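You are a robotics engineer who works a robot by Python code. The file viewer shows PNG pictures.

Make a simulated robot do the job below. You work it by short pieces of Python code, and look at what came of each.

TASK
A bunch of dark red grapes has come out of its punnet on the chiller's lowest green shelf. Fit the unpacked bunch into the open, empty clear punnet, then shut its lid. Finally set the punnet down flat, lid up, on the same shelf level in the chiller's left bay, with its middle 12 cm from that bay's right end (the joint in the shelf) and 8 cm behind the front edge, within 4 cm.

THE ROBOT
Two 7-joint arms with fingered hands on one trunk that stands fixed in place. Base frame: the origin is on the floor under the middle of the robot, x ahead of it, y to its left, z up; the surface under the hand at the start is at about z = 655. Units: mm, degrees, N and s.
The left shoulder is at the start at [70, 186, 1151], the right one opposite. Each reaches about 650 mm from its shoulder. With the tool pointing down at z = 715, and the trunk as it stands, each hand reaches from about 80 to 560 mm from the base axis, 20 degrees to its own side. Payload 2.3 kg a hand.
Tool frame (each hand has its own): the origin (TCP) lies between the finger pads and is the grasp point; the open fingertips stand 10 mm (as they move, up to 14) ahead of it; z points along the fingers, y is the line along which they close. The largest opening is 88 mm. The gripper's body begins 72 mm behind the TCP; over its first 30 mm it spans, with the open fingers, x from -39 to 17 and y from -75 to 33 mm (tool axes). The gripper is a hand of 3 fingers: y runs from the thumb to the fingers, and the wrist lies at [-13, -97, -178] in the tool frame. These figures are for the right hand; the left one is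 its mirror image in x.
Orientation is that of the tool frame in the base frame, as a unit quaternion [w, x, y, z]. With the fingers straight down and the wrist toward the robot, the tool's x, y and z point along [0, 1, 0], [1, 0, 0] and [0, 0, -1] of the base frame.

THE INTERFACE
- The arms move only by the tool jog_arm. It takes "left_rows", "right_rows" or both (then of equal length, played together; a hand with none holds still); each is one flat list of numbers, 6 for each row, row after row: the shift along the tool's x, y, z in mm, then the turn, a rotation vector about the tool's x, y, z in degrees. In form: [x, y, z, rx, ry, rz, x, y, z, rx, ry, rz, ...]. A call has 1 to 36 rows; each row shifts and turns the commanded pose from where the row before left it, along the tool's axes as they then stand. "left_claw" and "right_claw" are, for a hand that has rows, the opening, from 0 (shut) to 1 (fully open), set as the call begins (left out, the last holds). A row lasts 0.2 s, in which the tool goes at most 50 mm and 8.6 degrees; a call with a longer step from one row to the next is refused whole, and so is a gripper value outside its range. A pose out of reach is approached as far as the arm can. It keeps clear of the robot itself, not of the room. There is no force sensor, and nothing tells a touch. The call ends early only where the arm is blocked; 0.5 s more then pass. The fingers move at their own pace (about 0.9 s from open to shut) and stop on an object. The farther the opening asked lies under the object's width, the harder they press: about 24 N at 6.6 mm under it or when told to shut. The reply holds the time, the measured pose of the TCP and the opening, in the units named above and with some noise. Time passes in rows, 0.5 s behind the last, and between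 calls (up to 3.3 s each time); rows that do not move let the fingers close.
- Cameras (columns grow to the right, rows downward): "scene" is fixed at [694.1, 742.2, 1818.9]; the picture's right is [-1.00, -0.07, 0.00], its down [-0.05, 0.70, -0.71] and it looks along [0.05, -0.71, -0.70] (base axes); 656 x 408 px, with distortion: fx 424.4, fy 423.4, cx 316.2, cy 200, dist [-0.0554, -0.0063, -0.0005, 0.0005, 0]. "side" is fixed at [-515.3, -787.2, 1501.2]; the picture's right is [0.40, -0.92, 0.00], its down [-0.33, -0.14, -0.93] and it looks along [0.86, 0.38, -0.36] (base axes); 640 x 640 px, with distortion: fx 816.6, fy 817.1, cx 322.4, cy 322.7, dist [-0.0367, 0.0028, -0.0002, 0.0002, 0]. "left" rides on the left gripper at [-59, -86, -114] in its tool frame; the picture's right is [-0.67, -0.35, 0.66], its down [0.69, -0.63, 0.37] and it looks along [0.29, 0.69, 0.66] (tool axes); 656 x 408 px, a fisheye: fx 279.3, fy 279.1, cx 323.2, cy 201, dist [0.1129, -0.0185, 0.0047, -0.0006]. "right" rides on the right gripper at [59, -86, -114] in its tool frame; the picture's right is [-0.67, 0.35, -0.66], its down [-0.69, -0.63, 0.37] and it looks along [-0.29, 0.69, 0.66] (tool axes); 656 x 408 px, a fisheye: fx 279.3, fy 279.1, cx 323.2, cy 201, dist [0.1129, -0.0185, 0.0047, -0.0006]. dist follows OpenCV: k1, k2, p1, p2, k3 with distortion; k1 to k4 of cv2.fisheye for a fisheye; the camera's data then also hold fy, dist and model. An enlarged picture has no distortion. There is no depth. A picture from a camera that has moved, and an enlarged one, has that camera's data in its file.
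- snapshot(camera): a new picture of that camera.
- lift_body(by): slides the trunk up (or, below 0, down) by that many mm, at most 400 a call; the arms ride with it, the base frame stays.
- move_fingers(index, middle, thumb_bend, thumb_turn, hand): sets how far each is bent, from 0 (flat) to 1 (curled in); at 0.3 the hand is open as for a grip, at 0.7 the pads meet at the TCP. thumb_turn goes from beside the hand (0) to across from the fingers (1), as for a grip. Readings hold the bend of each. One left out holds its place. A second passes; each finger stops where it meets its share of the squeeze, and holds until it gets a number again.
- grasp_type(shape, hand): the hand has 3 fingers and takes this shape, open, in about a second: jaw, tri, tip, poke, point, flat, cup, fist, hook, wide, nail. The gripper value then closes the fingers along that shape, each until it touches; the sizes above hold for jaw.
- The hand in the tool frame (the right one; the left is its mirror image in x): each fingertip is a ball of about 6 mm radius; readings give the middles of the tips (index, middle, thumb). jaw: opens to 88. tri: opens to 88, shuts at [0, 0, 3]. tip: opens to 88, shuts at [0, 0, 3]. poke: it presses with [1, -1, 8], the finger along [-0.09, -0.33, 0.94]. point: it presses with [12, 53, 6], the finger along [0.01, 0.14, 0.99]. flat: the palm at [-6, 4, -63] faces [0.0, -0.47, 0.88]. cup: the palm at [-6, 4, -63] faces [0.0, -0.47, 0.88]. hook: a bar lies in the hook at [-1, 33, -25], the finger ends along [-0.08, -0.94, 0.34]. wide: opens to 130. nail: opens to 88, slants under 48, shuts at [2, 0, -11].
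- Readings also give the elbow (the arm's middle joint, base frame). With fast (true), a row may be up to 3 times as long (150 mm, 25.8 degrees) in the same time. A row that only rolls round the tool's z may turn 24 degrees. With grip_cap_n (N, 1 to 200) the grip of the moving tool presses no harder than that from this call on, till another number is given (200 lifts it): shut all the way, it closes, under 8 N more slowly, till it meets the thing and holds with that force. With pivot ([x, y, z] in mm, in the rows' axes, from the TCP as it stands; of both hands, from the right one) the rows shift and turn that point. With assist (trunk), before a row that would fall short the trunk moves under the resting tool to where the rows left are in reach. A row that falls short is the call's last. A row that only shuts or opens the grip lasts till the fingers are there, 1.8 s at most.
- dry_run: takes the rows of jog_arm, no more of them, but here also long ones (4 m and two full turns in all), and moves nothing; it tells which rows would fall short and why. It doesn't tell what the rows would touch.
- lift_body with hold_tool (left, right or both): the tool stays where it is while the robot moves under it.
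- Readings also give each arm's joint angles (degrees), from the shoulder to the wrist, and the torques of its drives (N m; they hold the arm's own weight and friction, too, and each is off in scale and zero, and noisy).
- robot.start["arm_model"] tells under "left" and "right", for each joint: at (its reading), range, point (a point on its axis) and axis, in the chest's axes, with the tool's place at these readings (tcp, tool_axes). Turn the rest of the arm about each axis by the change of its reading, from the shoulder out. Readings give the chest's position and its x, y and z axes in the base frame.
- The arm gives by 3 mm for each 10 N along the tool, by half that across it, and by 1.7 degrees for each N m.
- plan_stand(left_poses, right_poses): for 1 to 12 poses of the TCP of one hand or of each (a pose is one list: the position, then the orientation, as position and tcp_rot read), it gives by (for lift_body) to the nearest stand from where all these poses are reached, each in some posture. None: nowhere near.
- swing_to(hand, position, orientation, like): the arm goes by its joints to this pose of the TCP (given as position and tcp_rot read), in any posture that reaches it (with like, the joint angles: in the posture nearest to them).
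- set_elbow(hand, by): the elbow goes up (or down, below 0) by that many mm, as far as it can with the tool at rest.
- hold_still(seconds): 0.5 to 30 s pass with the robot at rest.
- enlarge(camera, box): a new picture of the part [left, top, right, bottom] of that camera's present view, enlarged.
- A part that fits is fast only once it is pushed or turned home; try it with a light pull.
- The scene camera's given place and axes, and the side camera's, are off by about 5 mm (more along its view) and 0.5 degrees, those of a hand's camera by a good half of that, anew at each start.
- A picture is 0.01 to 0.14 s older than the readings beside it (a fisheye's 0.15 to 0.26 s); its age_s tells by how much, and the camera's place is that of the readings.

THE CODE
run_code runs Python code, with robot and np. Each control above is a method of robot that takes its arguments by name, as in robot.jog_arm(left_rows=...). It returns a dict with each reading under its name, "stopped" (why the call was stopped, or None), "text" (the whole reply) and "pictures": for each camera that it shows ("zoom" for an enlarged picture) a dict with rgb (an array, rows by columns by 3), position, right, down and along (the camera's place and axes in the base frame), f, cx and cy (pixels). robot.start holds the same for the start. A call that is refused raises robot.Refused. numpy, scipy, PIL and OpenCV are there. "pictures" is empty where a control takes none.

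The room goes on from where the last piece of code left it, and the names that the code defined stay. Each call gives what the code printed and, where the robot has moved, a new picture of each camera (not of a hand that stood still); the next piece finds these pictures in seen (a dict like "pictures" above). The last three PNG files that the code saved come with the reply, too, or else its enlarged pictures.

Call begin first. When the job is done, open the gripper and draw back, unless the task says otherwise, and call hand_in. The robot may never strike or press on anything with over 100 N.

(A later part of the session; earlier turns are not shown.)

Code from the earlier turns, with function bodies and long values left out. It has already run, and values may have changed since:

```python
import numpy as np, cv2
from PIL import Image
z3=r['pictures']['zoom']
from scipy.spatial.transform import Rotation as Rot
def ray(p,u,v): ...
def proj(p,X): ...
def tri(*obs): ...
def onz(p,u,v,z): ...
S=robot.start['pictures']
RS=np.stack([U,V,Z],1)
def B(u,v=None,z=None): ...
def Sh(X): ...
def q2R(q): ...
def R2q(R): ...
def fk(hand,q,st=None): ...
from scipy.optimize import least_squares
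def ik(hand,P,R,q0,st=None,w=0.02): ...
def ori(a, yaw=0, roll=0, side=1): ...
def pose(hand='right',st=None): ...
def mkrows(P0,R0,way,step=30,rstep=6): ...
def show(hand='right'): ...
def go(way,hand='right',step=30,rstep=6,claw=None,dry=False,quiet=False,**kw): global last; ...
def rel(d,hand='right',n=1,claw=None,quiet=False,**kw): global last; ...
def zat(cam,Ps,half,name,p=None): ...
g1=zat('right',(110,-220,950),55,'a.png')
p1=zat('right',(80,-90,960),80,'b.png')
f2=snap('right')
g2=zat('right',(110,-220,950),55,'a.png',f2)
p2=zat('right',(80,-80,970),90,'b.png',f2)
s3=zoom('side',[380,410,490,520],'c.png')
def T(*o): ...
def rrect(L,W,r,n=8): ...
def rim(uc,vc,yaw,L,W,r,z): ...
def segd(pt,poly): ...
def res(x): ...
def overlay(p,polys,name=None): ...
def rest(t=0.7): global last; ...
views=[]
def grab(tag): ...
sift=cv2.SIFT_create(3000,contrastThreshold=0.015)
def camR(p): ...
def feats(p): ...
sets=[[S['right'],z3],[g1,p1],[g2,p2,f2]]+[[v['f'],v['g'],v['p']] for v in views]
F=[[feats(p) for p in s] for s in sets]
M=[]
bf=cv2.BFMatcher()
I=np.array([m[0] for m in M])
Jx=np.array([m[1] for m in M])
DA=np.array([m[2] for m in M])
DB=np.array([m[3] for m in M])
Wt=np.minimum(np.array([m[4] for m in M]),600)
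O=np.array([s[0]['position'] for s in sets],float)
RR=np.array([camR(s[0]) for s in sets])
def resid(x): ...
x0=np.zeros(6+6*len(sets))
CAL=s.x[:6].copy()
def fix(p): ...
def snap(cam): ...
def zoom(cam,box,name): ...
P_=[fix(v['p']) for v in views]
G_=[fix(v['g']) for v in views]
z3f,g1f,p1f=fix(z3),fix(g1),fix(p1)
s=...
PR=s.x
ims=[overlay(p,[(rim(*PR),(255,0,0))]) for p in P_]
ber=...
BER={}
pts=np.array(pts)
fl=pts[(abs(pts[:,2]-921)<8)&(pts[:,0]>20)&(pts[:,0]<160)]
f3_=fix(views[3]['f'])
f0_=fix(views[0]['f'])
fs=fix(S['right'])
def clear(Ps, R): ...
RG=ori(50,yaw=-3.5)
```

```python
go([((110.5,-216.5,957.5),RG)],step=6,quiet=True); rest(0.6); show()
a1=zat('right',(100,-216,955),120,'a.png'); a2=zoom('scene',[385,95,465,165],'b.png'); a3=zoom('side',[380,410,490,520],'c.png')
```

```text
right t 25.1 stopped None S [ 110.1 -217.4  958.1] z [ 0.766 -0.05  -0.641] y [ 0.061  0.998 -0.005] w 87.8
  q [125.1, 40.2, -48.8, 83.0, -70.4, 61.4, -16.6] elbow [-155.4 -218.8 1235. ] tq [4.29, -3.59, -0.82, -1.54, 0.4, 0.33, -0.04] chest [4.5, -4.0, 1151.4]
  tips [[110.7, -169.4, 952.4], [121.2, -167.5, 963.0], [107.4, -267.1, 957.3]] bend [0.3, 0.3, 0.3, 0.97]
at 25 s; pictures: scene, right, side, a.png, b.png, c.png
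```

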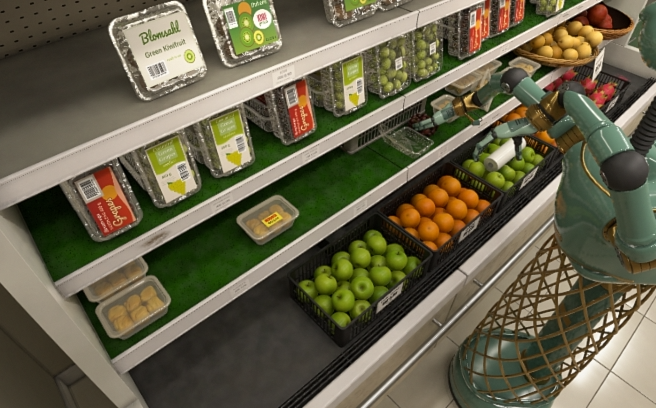

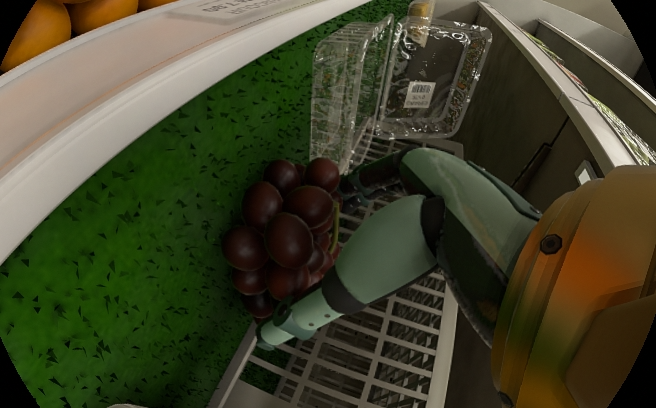

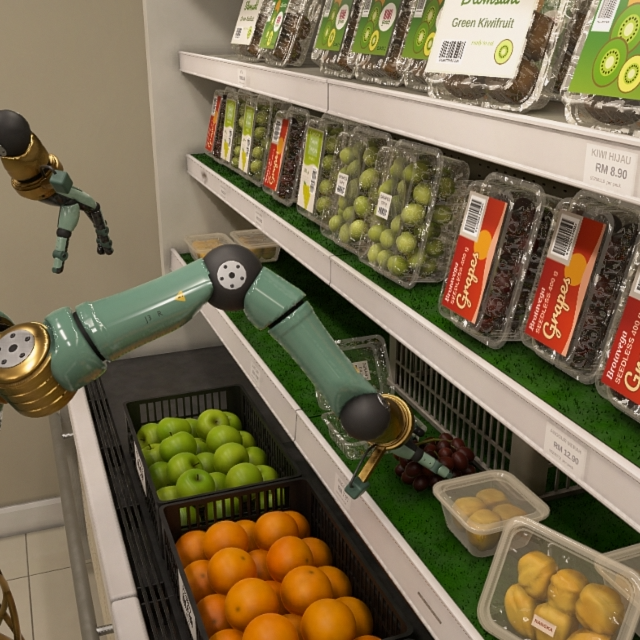

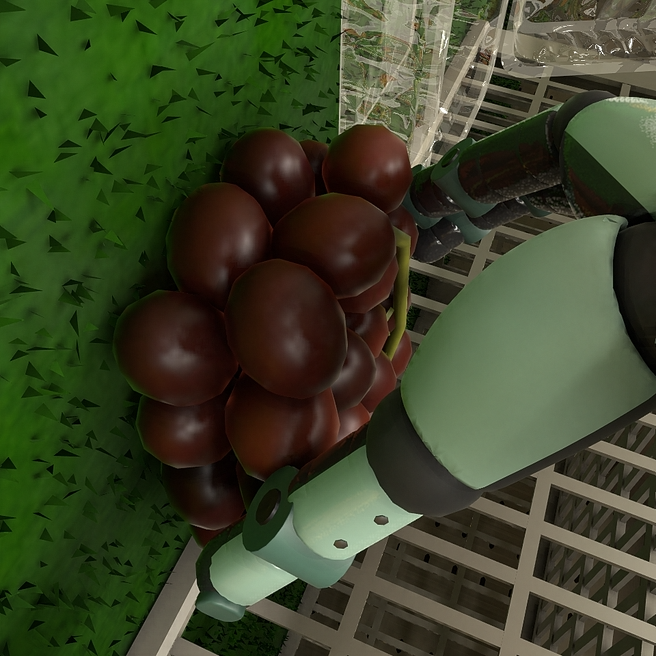

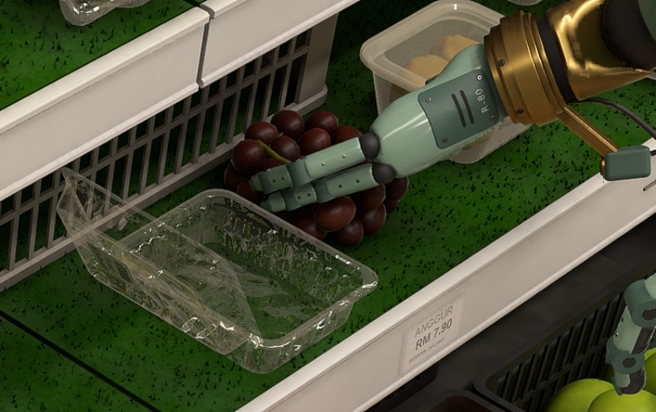

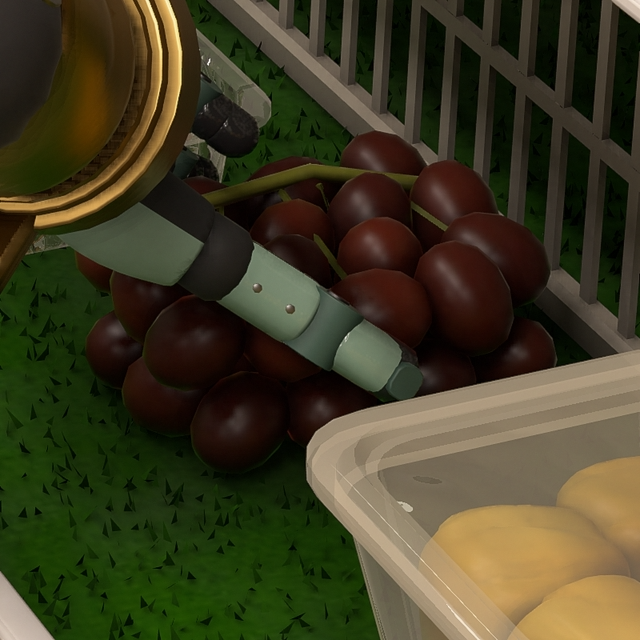

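```python
go([((112,-216.5,955.5),RG)],step=6,quiet=True)
last=robot.jog_arm(right_rows=[0.]*6,right_claw=0.0,grip_cap_n=7); rest(0.8); show()
a1=zat('right',(100,-216,955),120,'a.png')
rel((0,0,12),n=4,quiet=True); rest(0.8); show()
a2=zat('right',(100,-216,965),120,'b.png'); a3=zoom('side',[380,400,490,510],'c.png')
```

```text
right t 28.0 stopped None S [ 111.7 -214.9  955.9] z [ 0.759 -0.048 -0.649] y [ 0.06   0.998 -0.003] w 71.0
  q [124.4, 40.5, -48.3, 82.1, -70.7, 61.3, -15.6] elbow [-151.7 -216.4 1230.9] tq [3.85, -2.61, -0.96, -1.72, 0.34, 0.21, -0.04] chest [4.5, -3.6, 1151.4]
  tips [[114.6, -175.9, 949.7], [123.1, -177.3, 960.8], [111.3, -255.5, 954.1]] bend [0.4, 0.41, 0.36, 0.99]
right t 30.1 stopped None S [ 112.2 -215.3  969.7] z [ 0.759 -0.046 -0.649] y [0.061 0.998 0.   ] w 66.4
  q [126.9, 38.9, -50.7, 83.2, -71.8, 61.7, -13.9] elbow [-158.4 -216.7 1238.1] tq [4.79, -3.65, -0.91, -2.08, 0.61, 0.47, -0.08] chest [5.0, -4.6, 1151.4]
  tips [[114.0, -178.5, 963.3], [122.5, -180.7, 974.2], [111.4, -255.4, 967.0]] bend [0.42, 0.44, 0.38, 0.98]
at 30 s; pictures: scene, right, side, a.png, b.png, c.png
```

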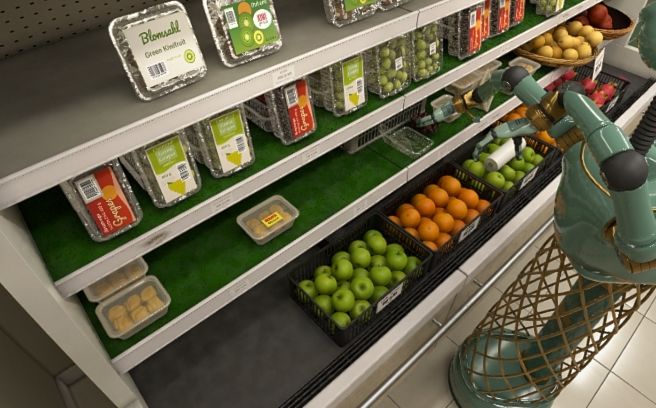

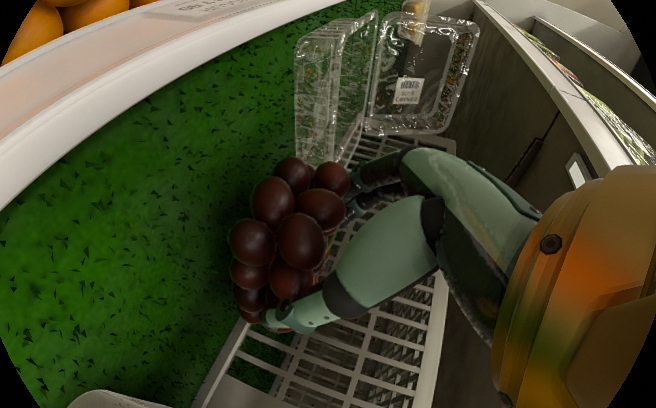

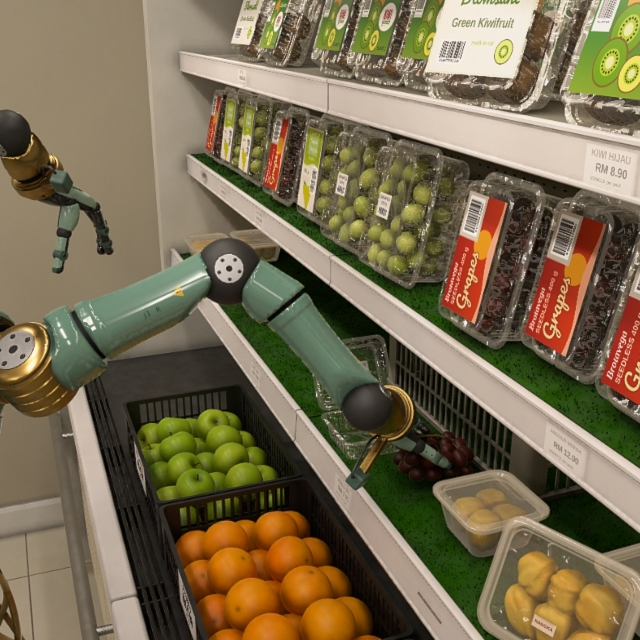

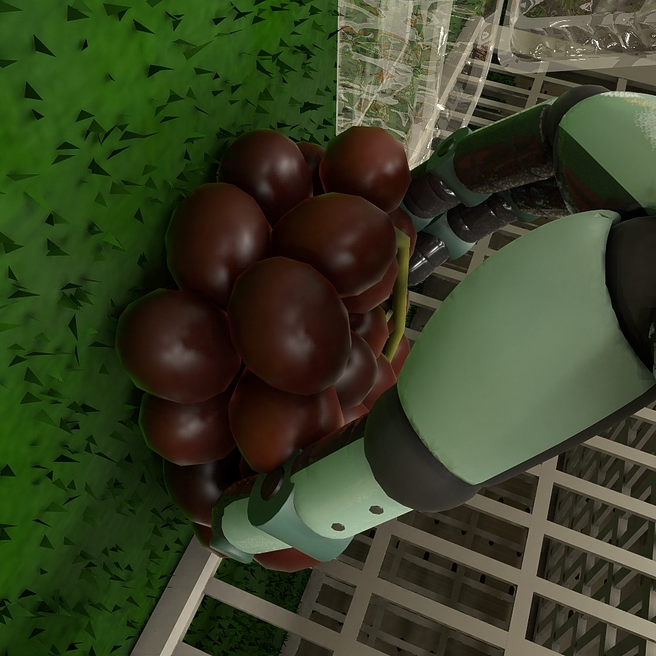

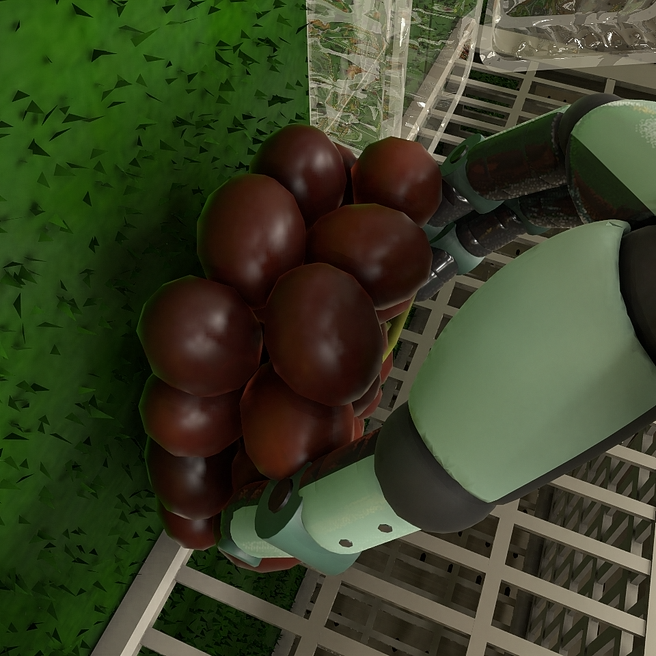

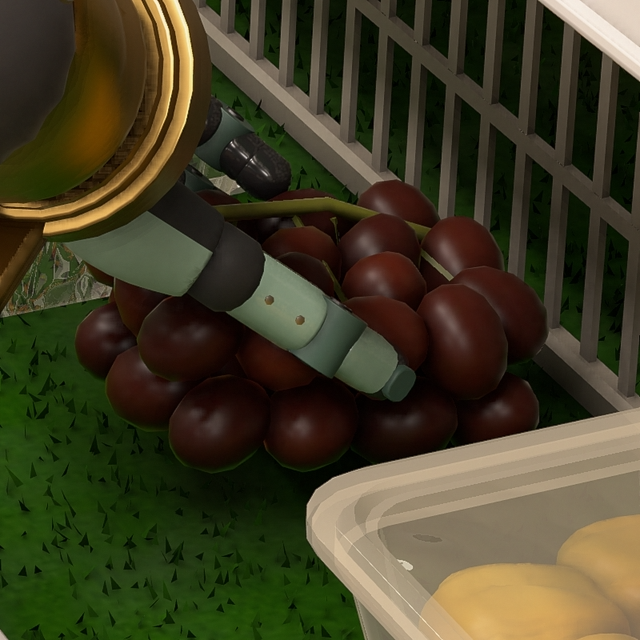

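```python
BC=np.array([115.5,-216.5,947.])
sideobs0={'A':(115,248),'B':(157,290),'C':(194,340),'D':(289,333),'E':(376,316),'F':(464,296),'G':(497,257),'K':(382,168),'L':(122,349),'M':(162,393),'N':(240,420)}
off=np.mean([np.array(uv)-proj(s3,B(BER[k]))[0] for k,uv in sideobs0.items()],0); print('side off px',off, off/s3['f'])
SOFF=off/s3['f']
def bpose(x,k): return BC+x[:3]+Rot.from_rotvec(np.radians(x[3:])).apply(BER[k]-BC)
def fitb(obs,x0=np.zeros(6)):
    def r(x):
        o=[]
        for p,d,side in obs:
            for k,uv in d.items():
                X=B(bpose(x,k)); e=proj(p,X)[0]-uv+(SOFF*p['f'] if side else 0)
                o+=list(e*np.linalg.norm(X-p['position'])/p['f'])
        return o
    s=least_squares(r,x0,loss='soft_l1'); print('centre',(BC+s.x[:3]).round(1),'rot uvz',s.x[3:].round(1),'rms',np.sqrt(np.mean(s.fun**2)).round(2)); return s.x
xb=fitb([(a2,dict(A=(397,182),B=(369,257),C=(324,333),D=(297,420),L=(298,173),M=(251,243),N=(200,335)),0),
(a3,dict(C=(188,330),F=(462,341),G=(497,313),K=(397,215),L=(112,341),M=(145,384),N=(219,423)),1)])
```

```text
side off px [24.14144057  5.2009155 ] [0.00511211 0.00110133]
centre [ 113.1 -219.5  957.1] rot uvz [ 0.3  9.4 -4.2] rms 1.01
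at 30 s; pictures: none, as the robot has not moved
```

```python
go([((100,-215.3,978),ori(58,yaw=1))],step=3,rstep=1.5,quiet=True); rest(1.0); show()
a2=zat('right',(90,-216,972),120,'a.png'); a3=zoom('side',[375,395,485,505],'b.png'); a4=zoom('scene',[385,90,465,160],'c.png')
```

```text
right t 33.0 stopped None S [ 100.5 -215.7  976.4] z [ 0.851  0.014 -0.525] y [-0.015  1.     0.003] w 64.3
  q [129.6, 41.0, -51.3, 89.7, -67.5, 68.7, -30.3] elbow [-159.9 -224.5 1243.8] tq [4.48, -4.16, -0.71, -2.01, 0.57, 0.63, -0.1] chest [4.8, -4.6, 1151.4]
  tips [[100.4, -178.8, 970.1], [108.0, -180.4, 981.8], [103.5, -256.6, 975.0]] bend [0.42, 0.44, 0.39, 0.99]
at 33 s; pictures: scene, right, side, a.png, b.png, c.png
```

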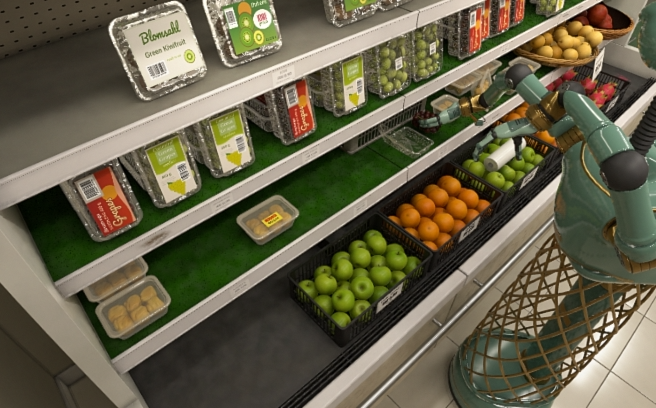

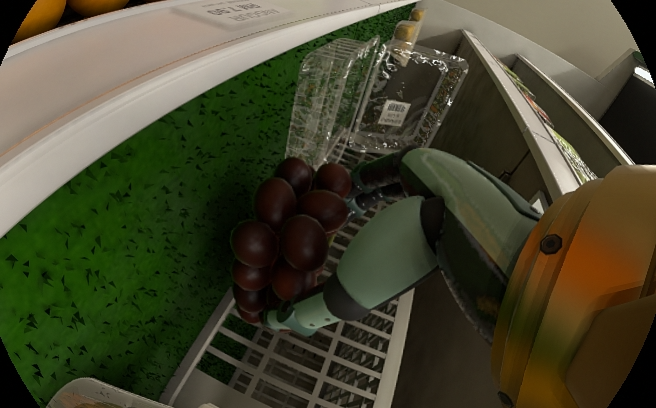

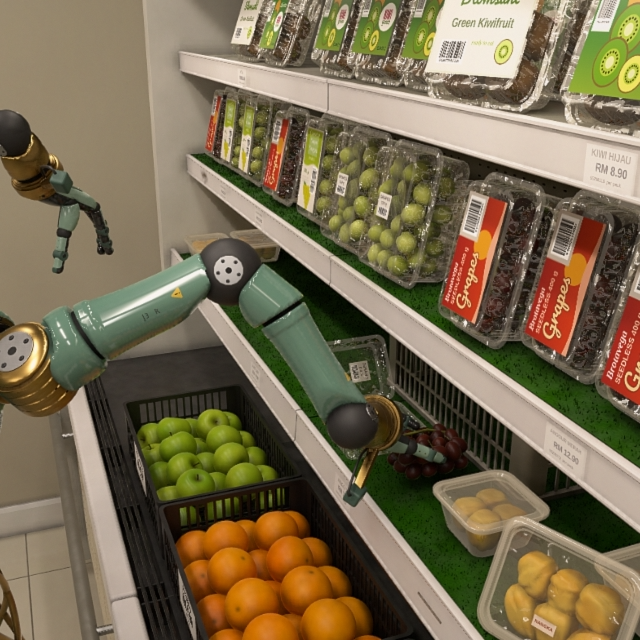

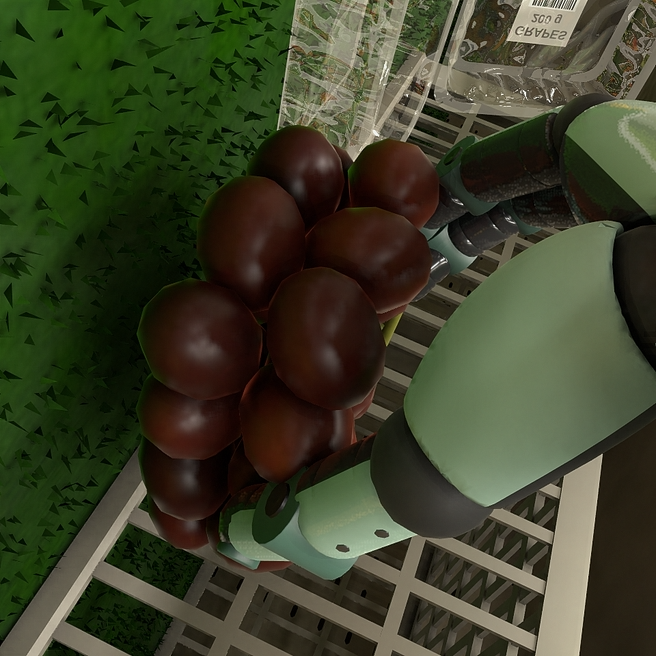

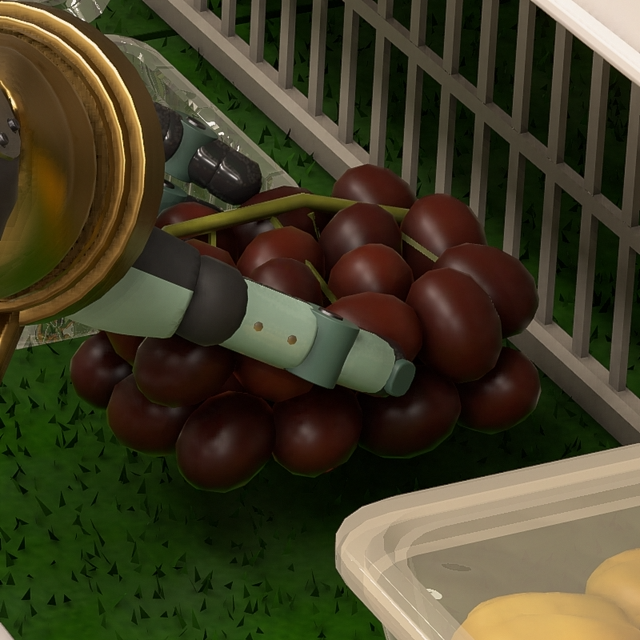

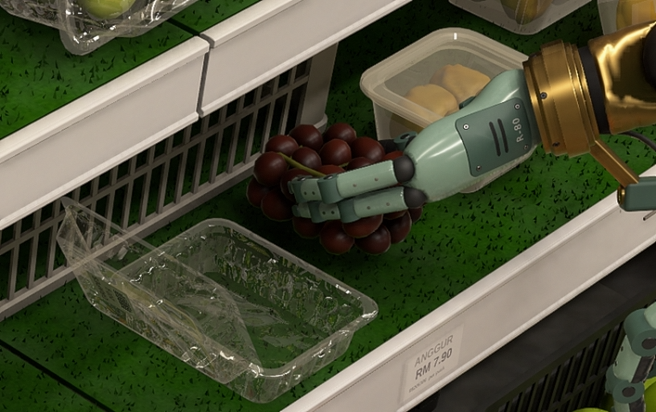

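```python
xb=fitb([(a2,dict(A=(394,184),B=(368,261),C=(326,338),D=(297,422),L=(296,174),M=(252,245),N=(199,339)),0),
(a3,dict(C=(183,360),F=(453,323),G=(488,290),K=(373,200),L=(106,371),M=(152,410),N=(225,441)),1)])
Ph,Rh=pose(); cb=B(BC+xb[:3]); Rb=RS@Rot.from_rotvec(np.radians(xb[3:])).as_matrix()
tb=Rh.T@(cb-Ph); Rhb=Rh.T@Rb
def hand_for(c,rot=(0,0,3.9)):
    R=RS@Rot.from_rotvec(np.radians(rot)).as_matrix()@Rhb.T
    return Sh(B(c)-R@tb),R
Pt,Rt=hand_for((80.3,-103.6,949)); print(Pt,(RS.T@Rt).round(3),clear(Pt,Rt))
up=np.array([0,0,42.]); print(clear(Pt+up,Rt))
go([((85,-214,Pt[2]+42),Rt),(Pt+up,Rt)],step=7,rstep=1.5,quiet=True); rest(1.0); show()
a2=zat('right',(80,-104,975),140,'a.png'); a3=zoom('side',[310,350,450,490],'b.png'); a4=zoom('scene',[370,100,450,170],'c.png')
```

```text
centre [ 103.8 -219.4  965.8] rot uvz [-0.8  2.4  0.3] rms 1.16
[  76.4 -100.3  959.5] [[-0.489 -0.077  0.869]
 [-0.024  0.997  0.075]
 [-0.872  0.016 -0.489]] {'hand_up': np.float64(82.0), 'wrist_up': np.float64(101.0), 'cam': [-44.8, -196.0, 962.4]}
{'hand_up': np.float64(50.0), 'wrist_up': np.float64(84.0), 'cam': [-44.8, -196.0, 1004.4]}
right t 38.8 stopped None S [  74.9 -100.2 1001.3] z [ 0.868  0.075 -0.49 ] y [-0.076  0.997  0.018] w 64.5
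  q [132.7, 23.5, -40.4, 106.0, -53.7, 63.6, -39.5] elbow [-180.2 -163.1 1277.8] tq [5.64, -3.05, -0.7, -1.85, 0.47, 0.7, -0.1] chest [4.4, -3.6, 1151.5]
  tips [[72.4, -64.4, 994.8], [80.5, -66.0, 1007.7], [80.4, -140.8, 999.4]] bend [0.42, 0.44, 0.38, 0.99]
at 39 s; pictures: scene, right, side, a.png, b.png, c.png
```

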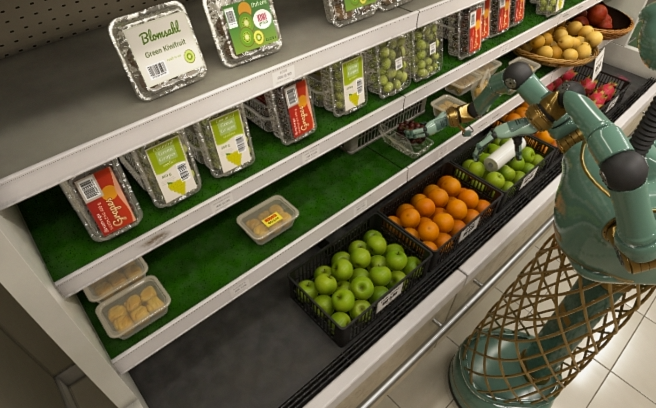

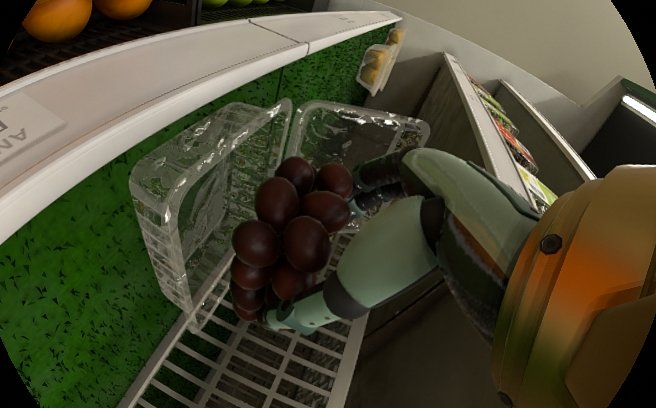

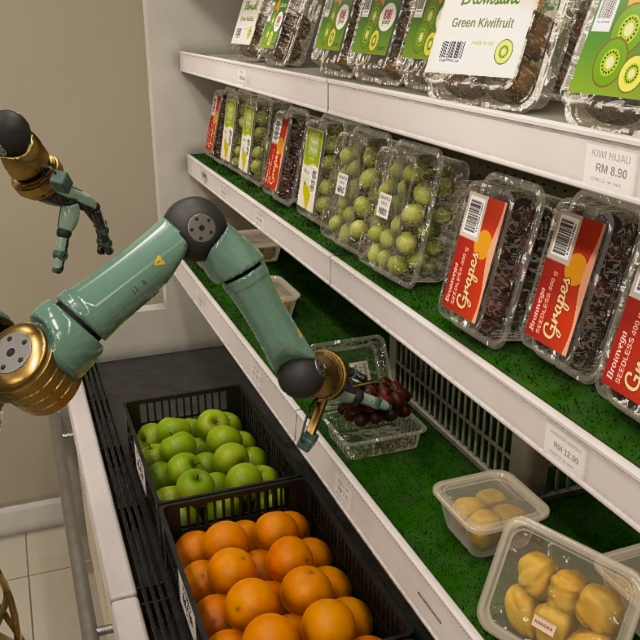

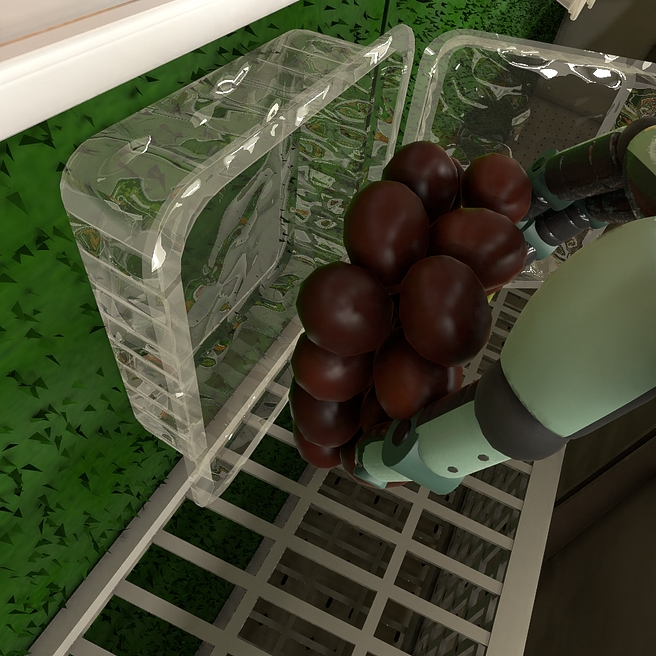

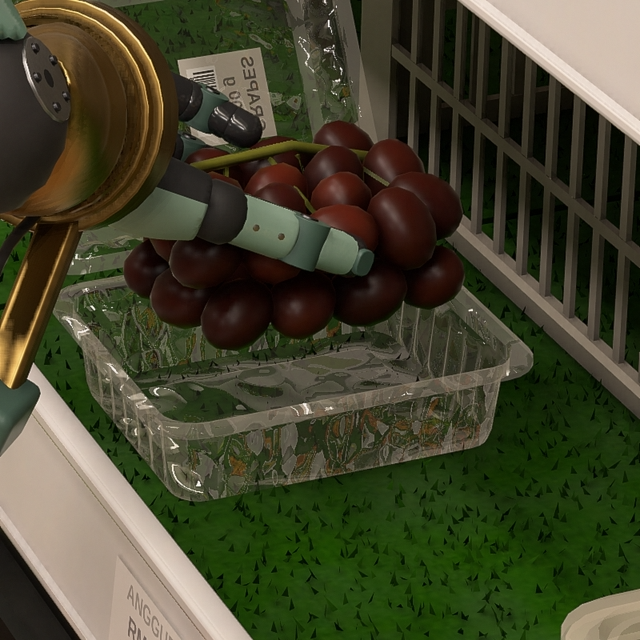

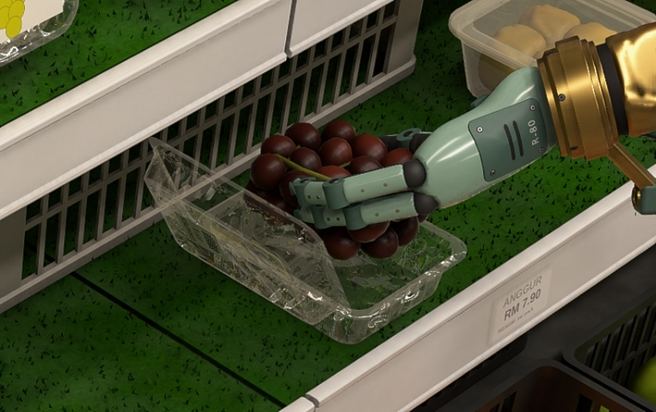

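```python
xb=fitb([(a2,dict(A=(497,187),B=(477,246),C=(445,310),D=(420,375),L=(423,177),M=(386,232),N=(344,308)),0),
(a3,dict(F=(402,228),G=(425,205),K=(342,146),L=(152,272),M=(184,296),N=(237,313)),1)],np.array([-35,113,44,0,0,4.]))
overlay(a2,[(rim(*PR),(255,0,0))],'c.png')
go([(Pt+[0.5,0,20],Rt)],step=4,quiet=True); rest(0.5); show()
go([(Pt+[0.5,0,7],Rt)],step=2.5,quiet=True); rest(0.7); show()
a2=zat('right',(70,-104,955),140,'a.png'); a3=zoom('side',[310,360,450,500],'b.png'); a4=zoom('scene',[370,100,450,170],'c.png')
overlay(a2,[(rim(*PR),(255,0,0))],'a.png')
```

```text
centre [  80.  -101.7  988.2] rot uvz [-0.3  3.   4.1] rms 0.91
right t 40.9 stopped None S [  77.1 -100.5  979.3] z [ 0.868  0.076 -0.491] y [-0.078  0.997  0.017] w 63.0
  q [128.4, 26.6, -37.2, 103.7, -51.9, 64.1, -42.9] elbow [-168.4 -167.4 1259.2] tq [5.76, -3.34, -0.53, -1.8, 0.42, 0.69, -0.09] chest [4.4, -3.7, 1151.9]
  tips [[74.5, -64.8, 973.5], [82.7, -66.2, 985.7], [82.6, -140.9, 977.3]] bend [0.42, 0.44, 0.39, 0.99]
right t 43.1 stopped None S [  79.  -101.3  966.5] z [ 0.868  0.076 -0.491] y [-0.078  0.997  0.017] w 63.0
  q [125.4, 28.0, -35.5, 102.2, -50.8, 64.9, -44.2] elbow [-163.9 -167.4 1254.2] tq [5.72, -2.98, -0.43, -1.71, 0.4, 0.75, -0.07] chest [4.3, -3.7, 1151.9]
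  tips [[76.4, -65.6, 960.7], [84.5, -67.1, 972.9], [84.4, -141.5, 963.9]] bend [0.42, 0.44, 0.4, 0.98]
at 43 s; pictures: scene, right, side, b.png, c.png, a.png
```

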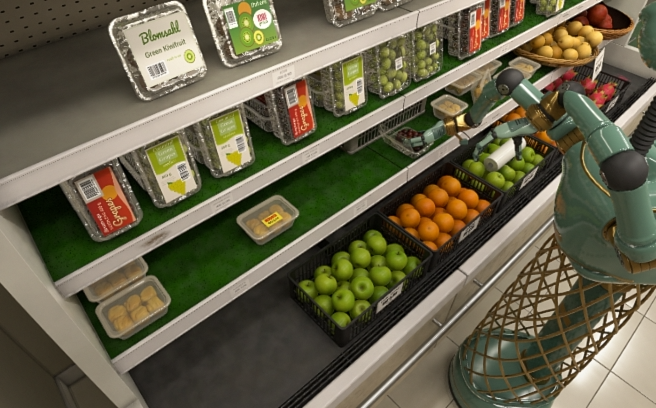

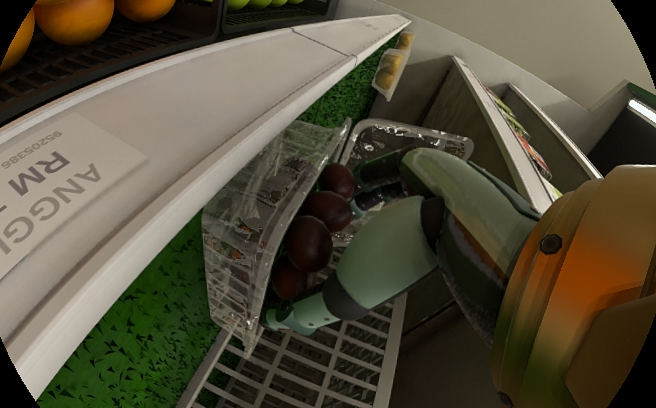

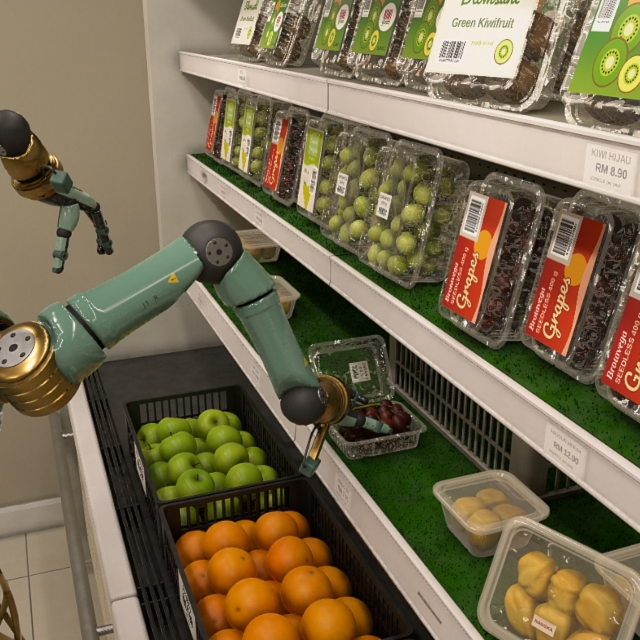

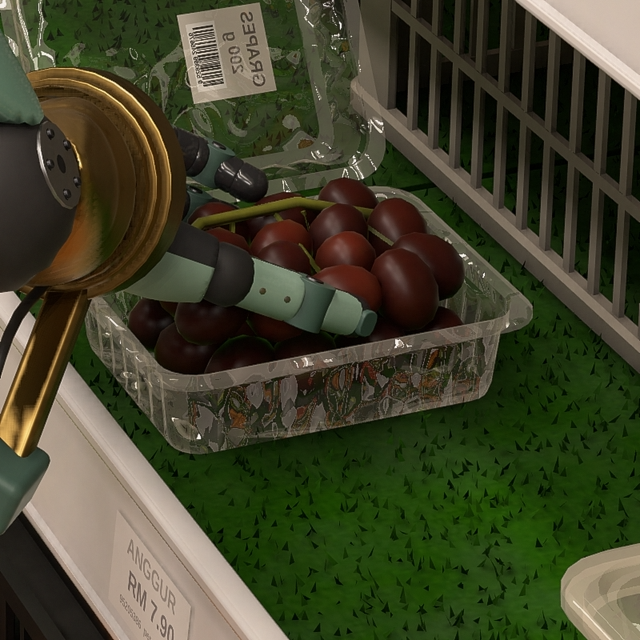

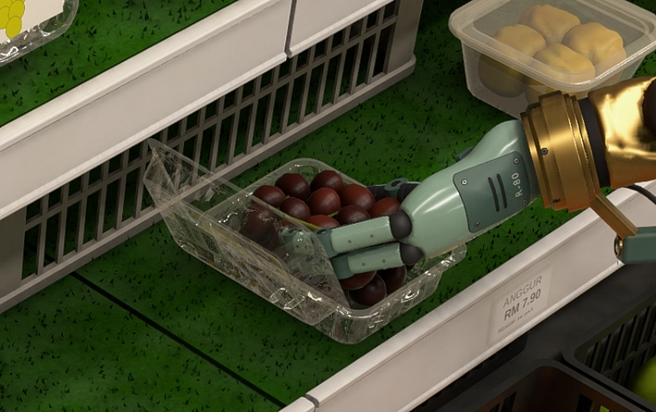

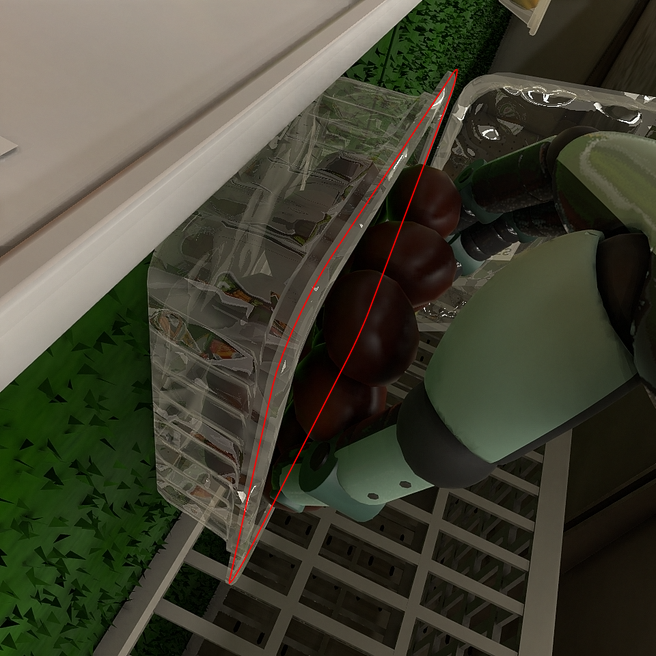

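```python
rel((-1.5,-0.5,-3),n=2)
last=robot.jog_arm(right_rows=[0.]*18,right_claw=0.88); rest(0.5); show()
a3=zoom('side',[310,360,450,500],'a.png')
rel((-4,-2,32),n=6)
go([((20,-130,1050),ori(45,yaw=-15))],step=15,quiet=True); rest(1)
a2=zat('right',(80,-80,965),100,'b.png');a4=zoom('scene',[370,100,450,170],'c.png')
```

```text
right t 43.9 stopped None S [  75.1 -100.1  963.6] z [ 0.869  0.077 -0.49 ] y [-0.077  0.997  0.02 ] w 62.9
  q [125.2, 27.9, -35.2, 102.8, -50.3, 65.3, -44.9] elbow [-163.1 -167.2 1248.6] tq [4.24, -2.07, -0.28, -0.59, 0.0, 0.45, -0.09] chest [4.7, -4.2, 1151.8]
  tips [[72.5, -64.4, 957.9], [80.7, -65.9, 970.1], [81.0, -139.6, 962.3]] bend [0.42, 0.44, 0.4, 0.98]
right t 46.1 stopped None S [ 74.7 -99.2 965.6] z [ 0.869  0.078 -0.488] y [-0.08   0.997  0.017] w 77.9
  q [125.1, 28.0, -35.3, 102.6, -50.4, 65.2, -44.8] elbow [-163.1 -167.2 1248.6] tq [4.34, -1.74, -0.78, -0.92, 0.04, 0.3, -0.01] chest [4.4, -2.8, 1151.9]
  tips [[73.6, -54.9, 960.6], [78.9, -56.8, 972.4], [81.5, -139.5, 964.2]] bend [0.35, 0.37, 0.34, 0.99]
right t 47.9 stopped None S [  71.3 -100.5  996.1] z [ 0.868  0.076 -0.49 ] y [-0.078  0.997  0.017] w 80.3
  q [132.4, 24.7, -39.8, 106.7, -53.5, 64.0, -41.4] elbow [-176.4 -167.9 1274.9] tq [4.3, -2.3, -0.51, -1.65, 0.33, 0.47, -0.05] chest [4.5, -3.2, 1151.9]
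  tips [[69.0, -59.0, 989.3], [75.2, -55.5, 1003.3], [77.8, -145.1, 993.9]] bend [0.35, 0.34, 0.34, 0.98]
at 51 s; pictures: scene, right, side, a.png, b.png, c.png
```

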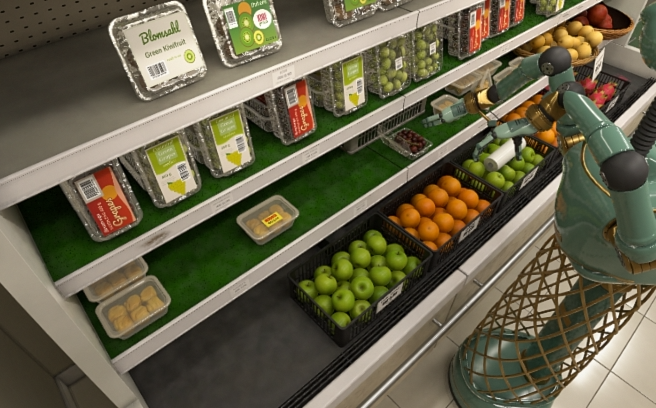

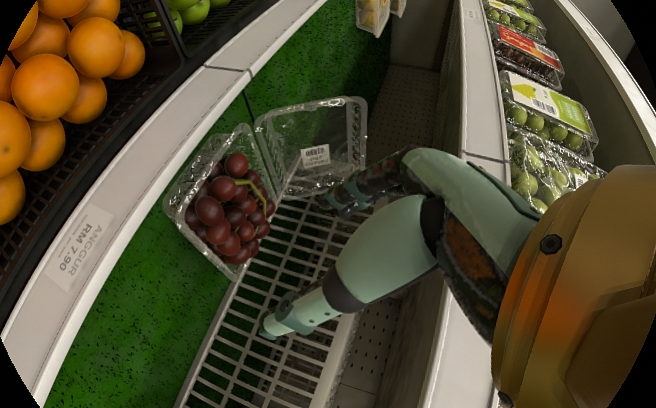

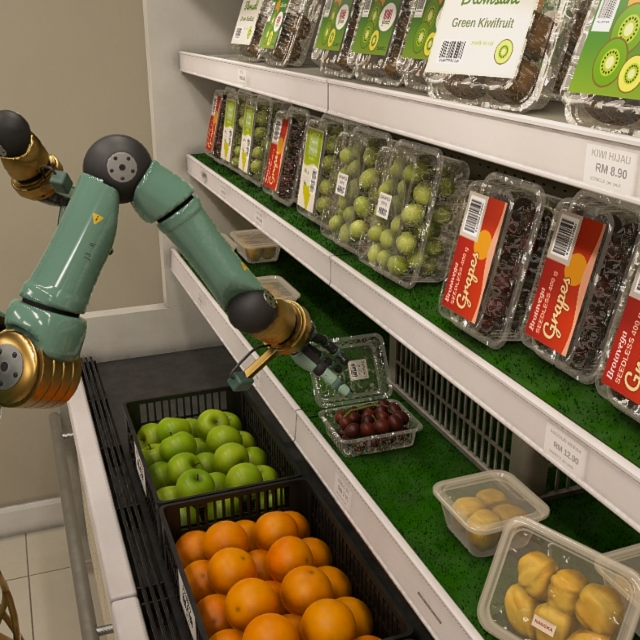

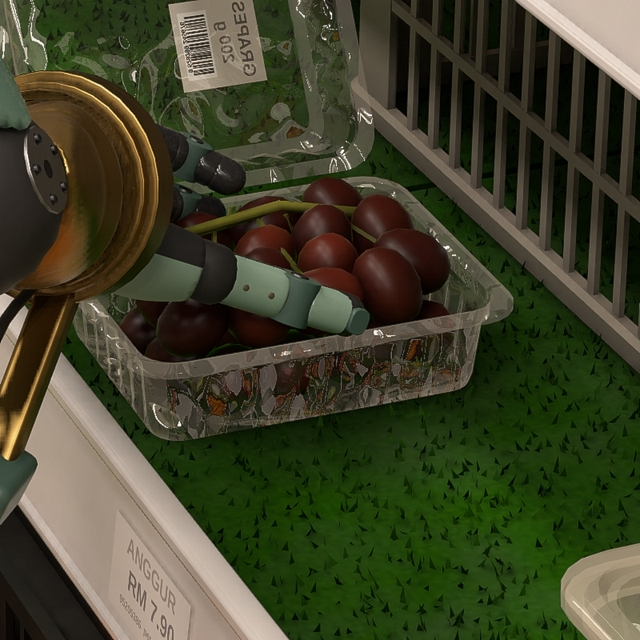

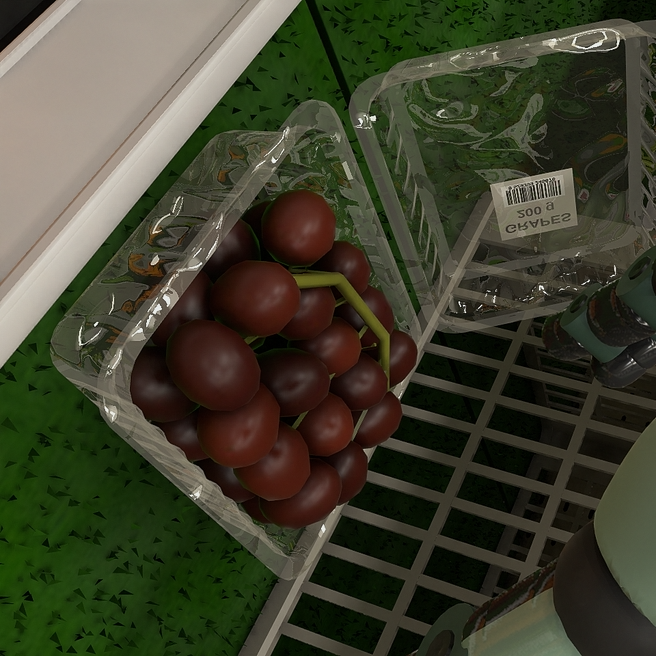

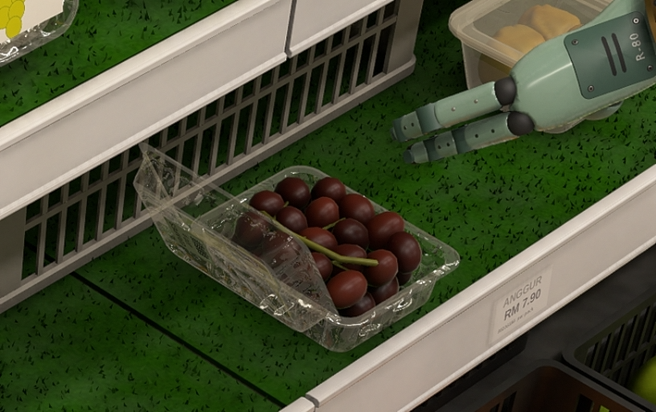

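```python
b1=a2
go([((-20,-60,1075),ori(30,yaw=-45))],step=20,quiet=True); rest(1)
b2=zat('right',(80,-55,985),105,'a.png')
go([((-20,20,1075),ori(30,yaw=-55))],step=20,quiet=True); rest(1); show()
b3=zat('right',(80,-55,985),105,'b.png'); print(Sh(b2['position']),Sh(b3['position']))
```

```text
right t 56.8 stopped None S [ -20.    20.3 1076.8] z [ 0.284 -0.404 -0.87 ] y [0.821 0.571 0.003] w 80.3
  q [150.8, -5.8, -3.9, 96.0, -53.1, -30.4, 43.0] elbow [-288.4  -98.4 1336.8] tq [4.93, 0.14, -0.66, -2.55, -0.12, 0.0, -0.04] chest [4.9, -1.0, 1152.3]
  tips [[12.3, 44.6, 1070.2], [22.2, 37.9, 1078.7], [-55.9, -6.9, 1073.9]] bend [0.36, 0.34, 0.34, 0.98]
[-157.6  -48.6 1146.3] [-155.    56.7 1145.6]
at 57 s; pictures: scene, right, side, a.png, b.png
```

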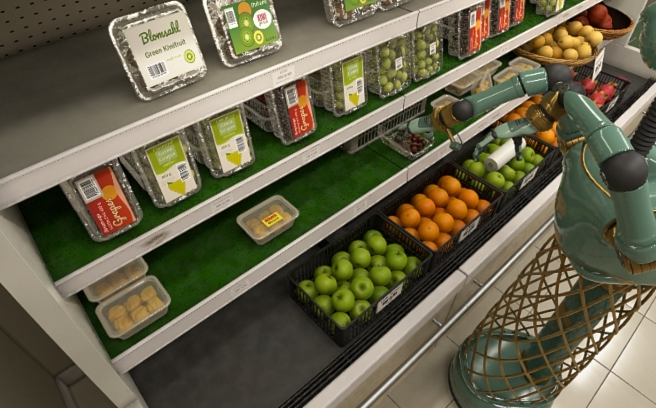

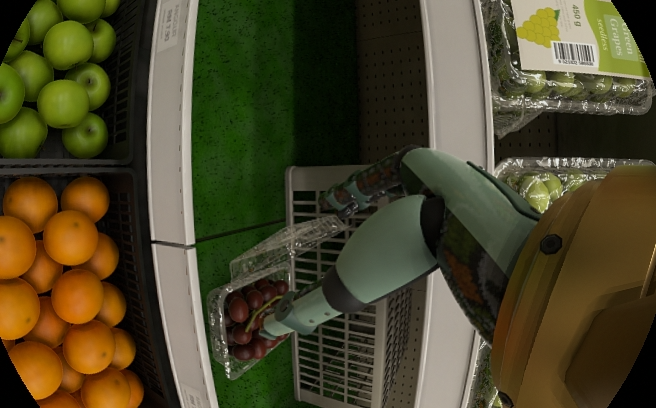

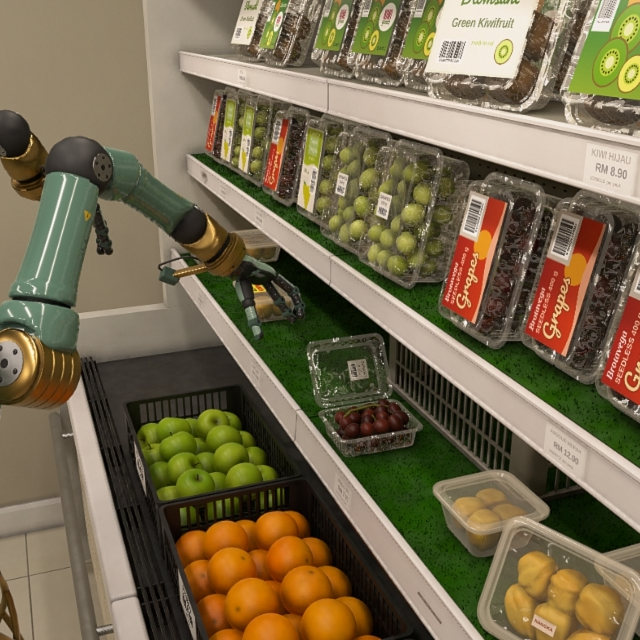

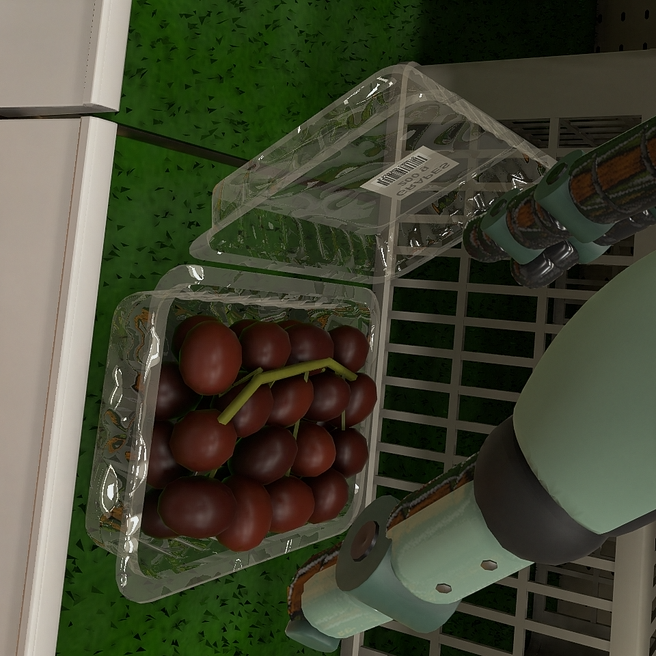

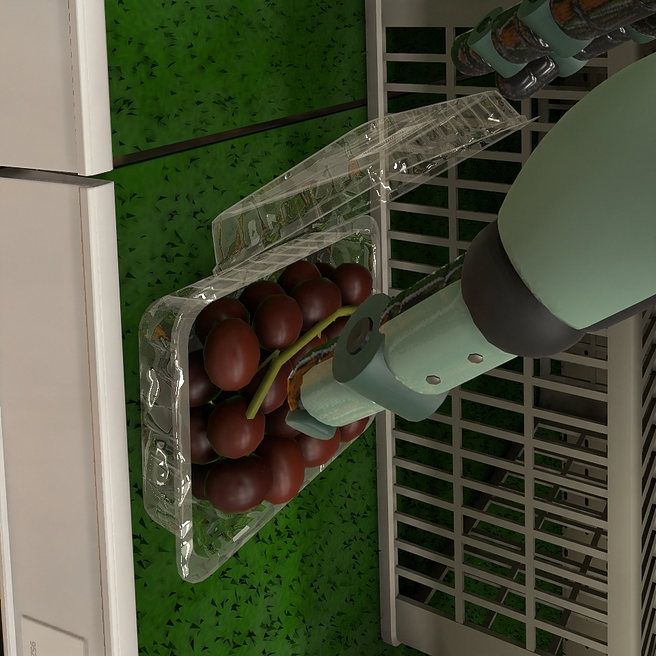

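```python
obs=[(b1,[(315,99),(335,120),(296,110),(200,235),(110,350),(96,400),(110,430),(200,510),(285,579),(300,570),(380,250),(418,335)]),
(b2,[(156,285),(185,265),(138,430),(117,575),(135,603),(230,570),(345,530),(379,300),(365,287),(280,276)]),
(b3,[(172,335),(195,302),(174,450),(177,565),(193,583),(250,533),(378,230),(370,215)])]
def res3(x): return res([x[0],x[1],x[2],129,105,15,x[3]])
s=least_squares(res3,[78,-97,0,956],loss='soft_l1');print(s.x.round(1),np.round(s.fun,1)); PC=s.x
def lidpts(pc,th,L=129,W=105,r=15,d=0,gap=1.5):
    p=rrect(L,W,r); t=np.radians(th); rr=(52.5+gap)-p[:,1]
    y=(52.5+gap)-rr*np.cos(t)+d*np.sin(t); z=pc[3]+rr*np.sin(t)+d*np.cos(t)
    c,s_=np.cos(np.radians(pc[2])),np.sin(np.radians(pc[2]))
    return np.array([B(pc[0]+c*a-s_*b,pc[1]+s_*a+c*b,zz) for a,b,zz in zip(p[:,0],y,z)])
print('label',T((b1,490,184),(b2,423,147)),T((b1,504,241),(b2,394,200)), T((b1,491,183),(b2,360,186)),T((b1,570,168),(b2,423,147)),T((b1,578,226),(b2,459,163)))
ims=[overlay(p,[(rim(PC[0],PC[1],PC[2],129,105,15,PC[3]),(255,0,0)),(lidpts(PC,120),(255,255,0)),(lidpts(PC,120,109,85,8,17),(0,255,255))]) for p in (b1,b2,b3)]
Image.fromarray(np.hstack(ims)).save('a.png')
xb=fitb([(b1,dict(A=(298,227),B=(256,298),C=(212,365),D=(238,427)),0),(b2,dict(A=(209,356),B=(202,440),C=(197,507),K=(348,347),H=(265,345),G=(350,451),F=(323,495)),0)],np.array([-35,119,1,0,0,4.]))
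```

```text
[ 79.6 -95.6  -1.  954.8] [0.4 0.3 0.4 0.6 0.  0.5 0.1 0.  0.3 0.4 2.1 0.1 0.1 0.1 2.3 0.8 0.1 0.9
 0.9 2.3 0.5 0.1 0.7 2.8 1.1 1.7 0.8 1.5 0.1 0.1]
label (array([120.6,  17.5, 973.3]), [11.2, 11.2]) (array([114.3,  -8.3, 979.4]), [1.2, 1.2]) (array([ 85.8,  -6.9, 979.7]), [0.5, 0.5]) (array([  86.9,    8. , 1004.7]), [0.7, 0.7]) (array([ 117.5,    7.9, 1004.9]), [0.1, 0.1])
centre [ 80.2 -97.7 949.8] rot uvz [ 0.2 -1.4  2.8] rms 0.52
at 57 s; pictures: a.png
```

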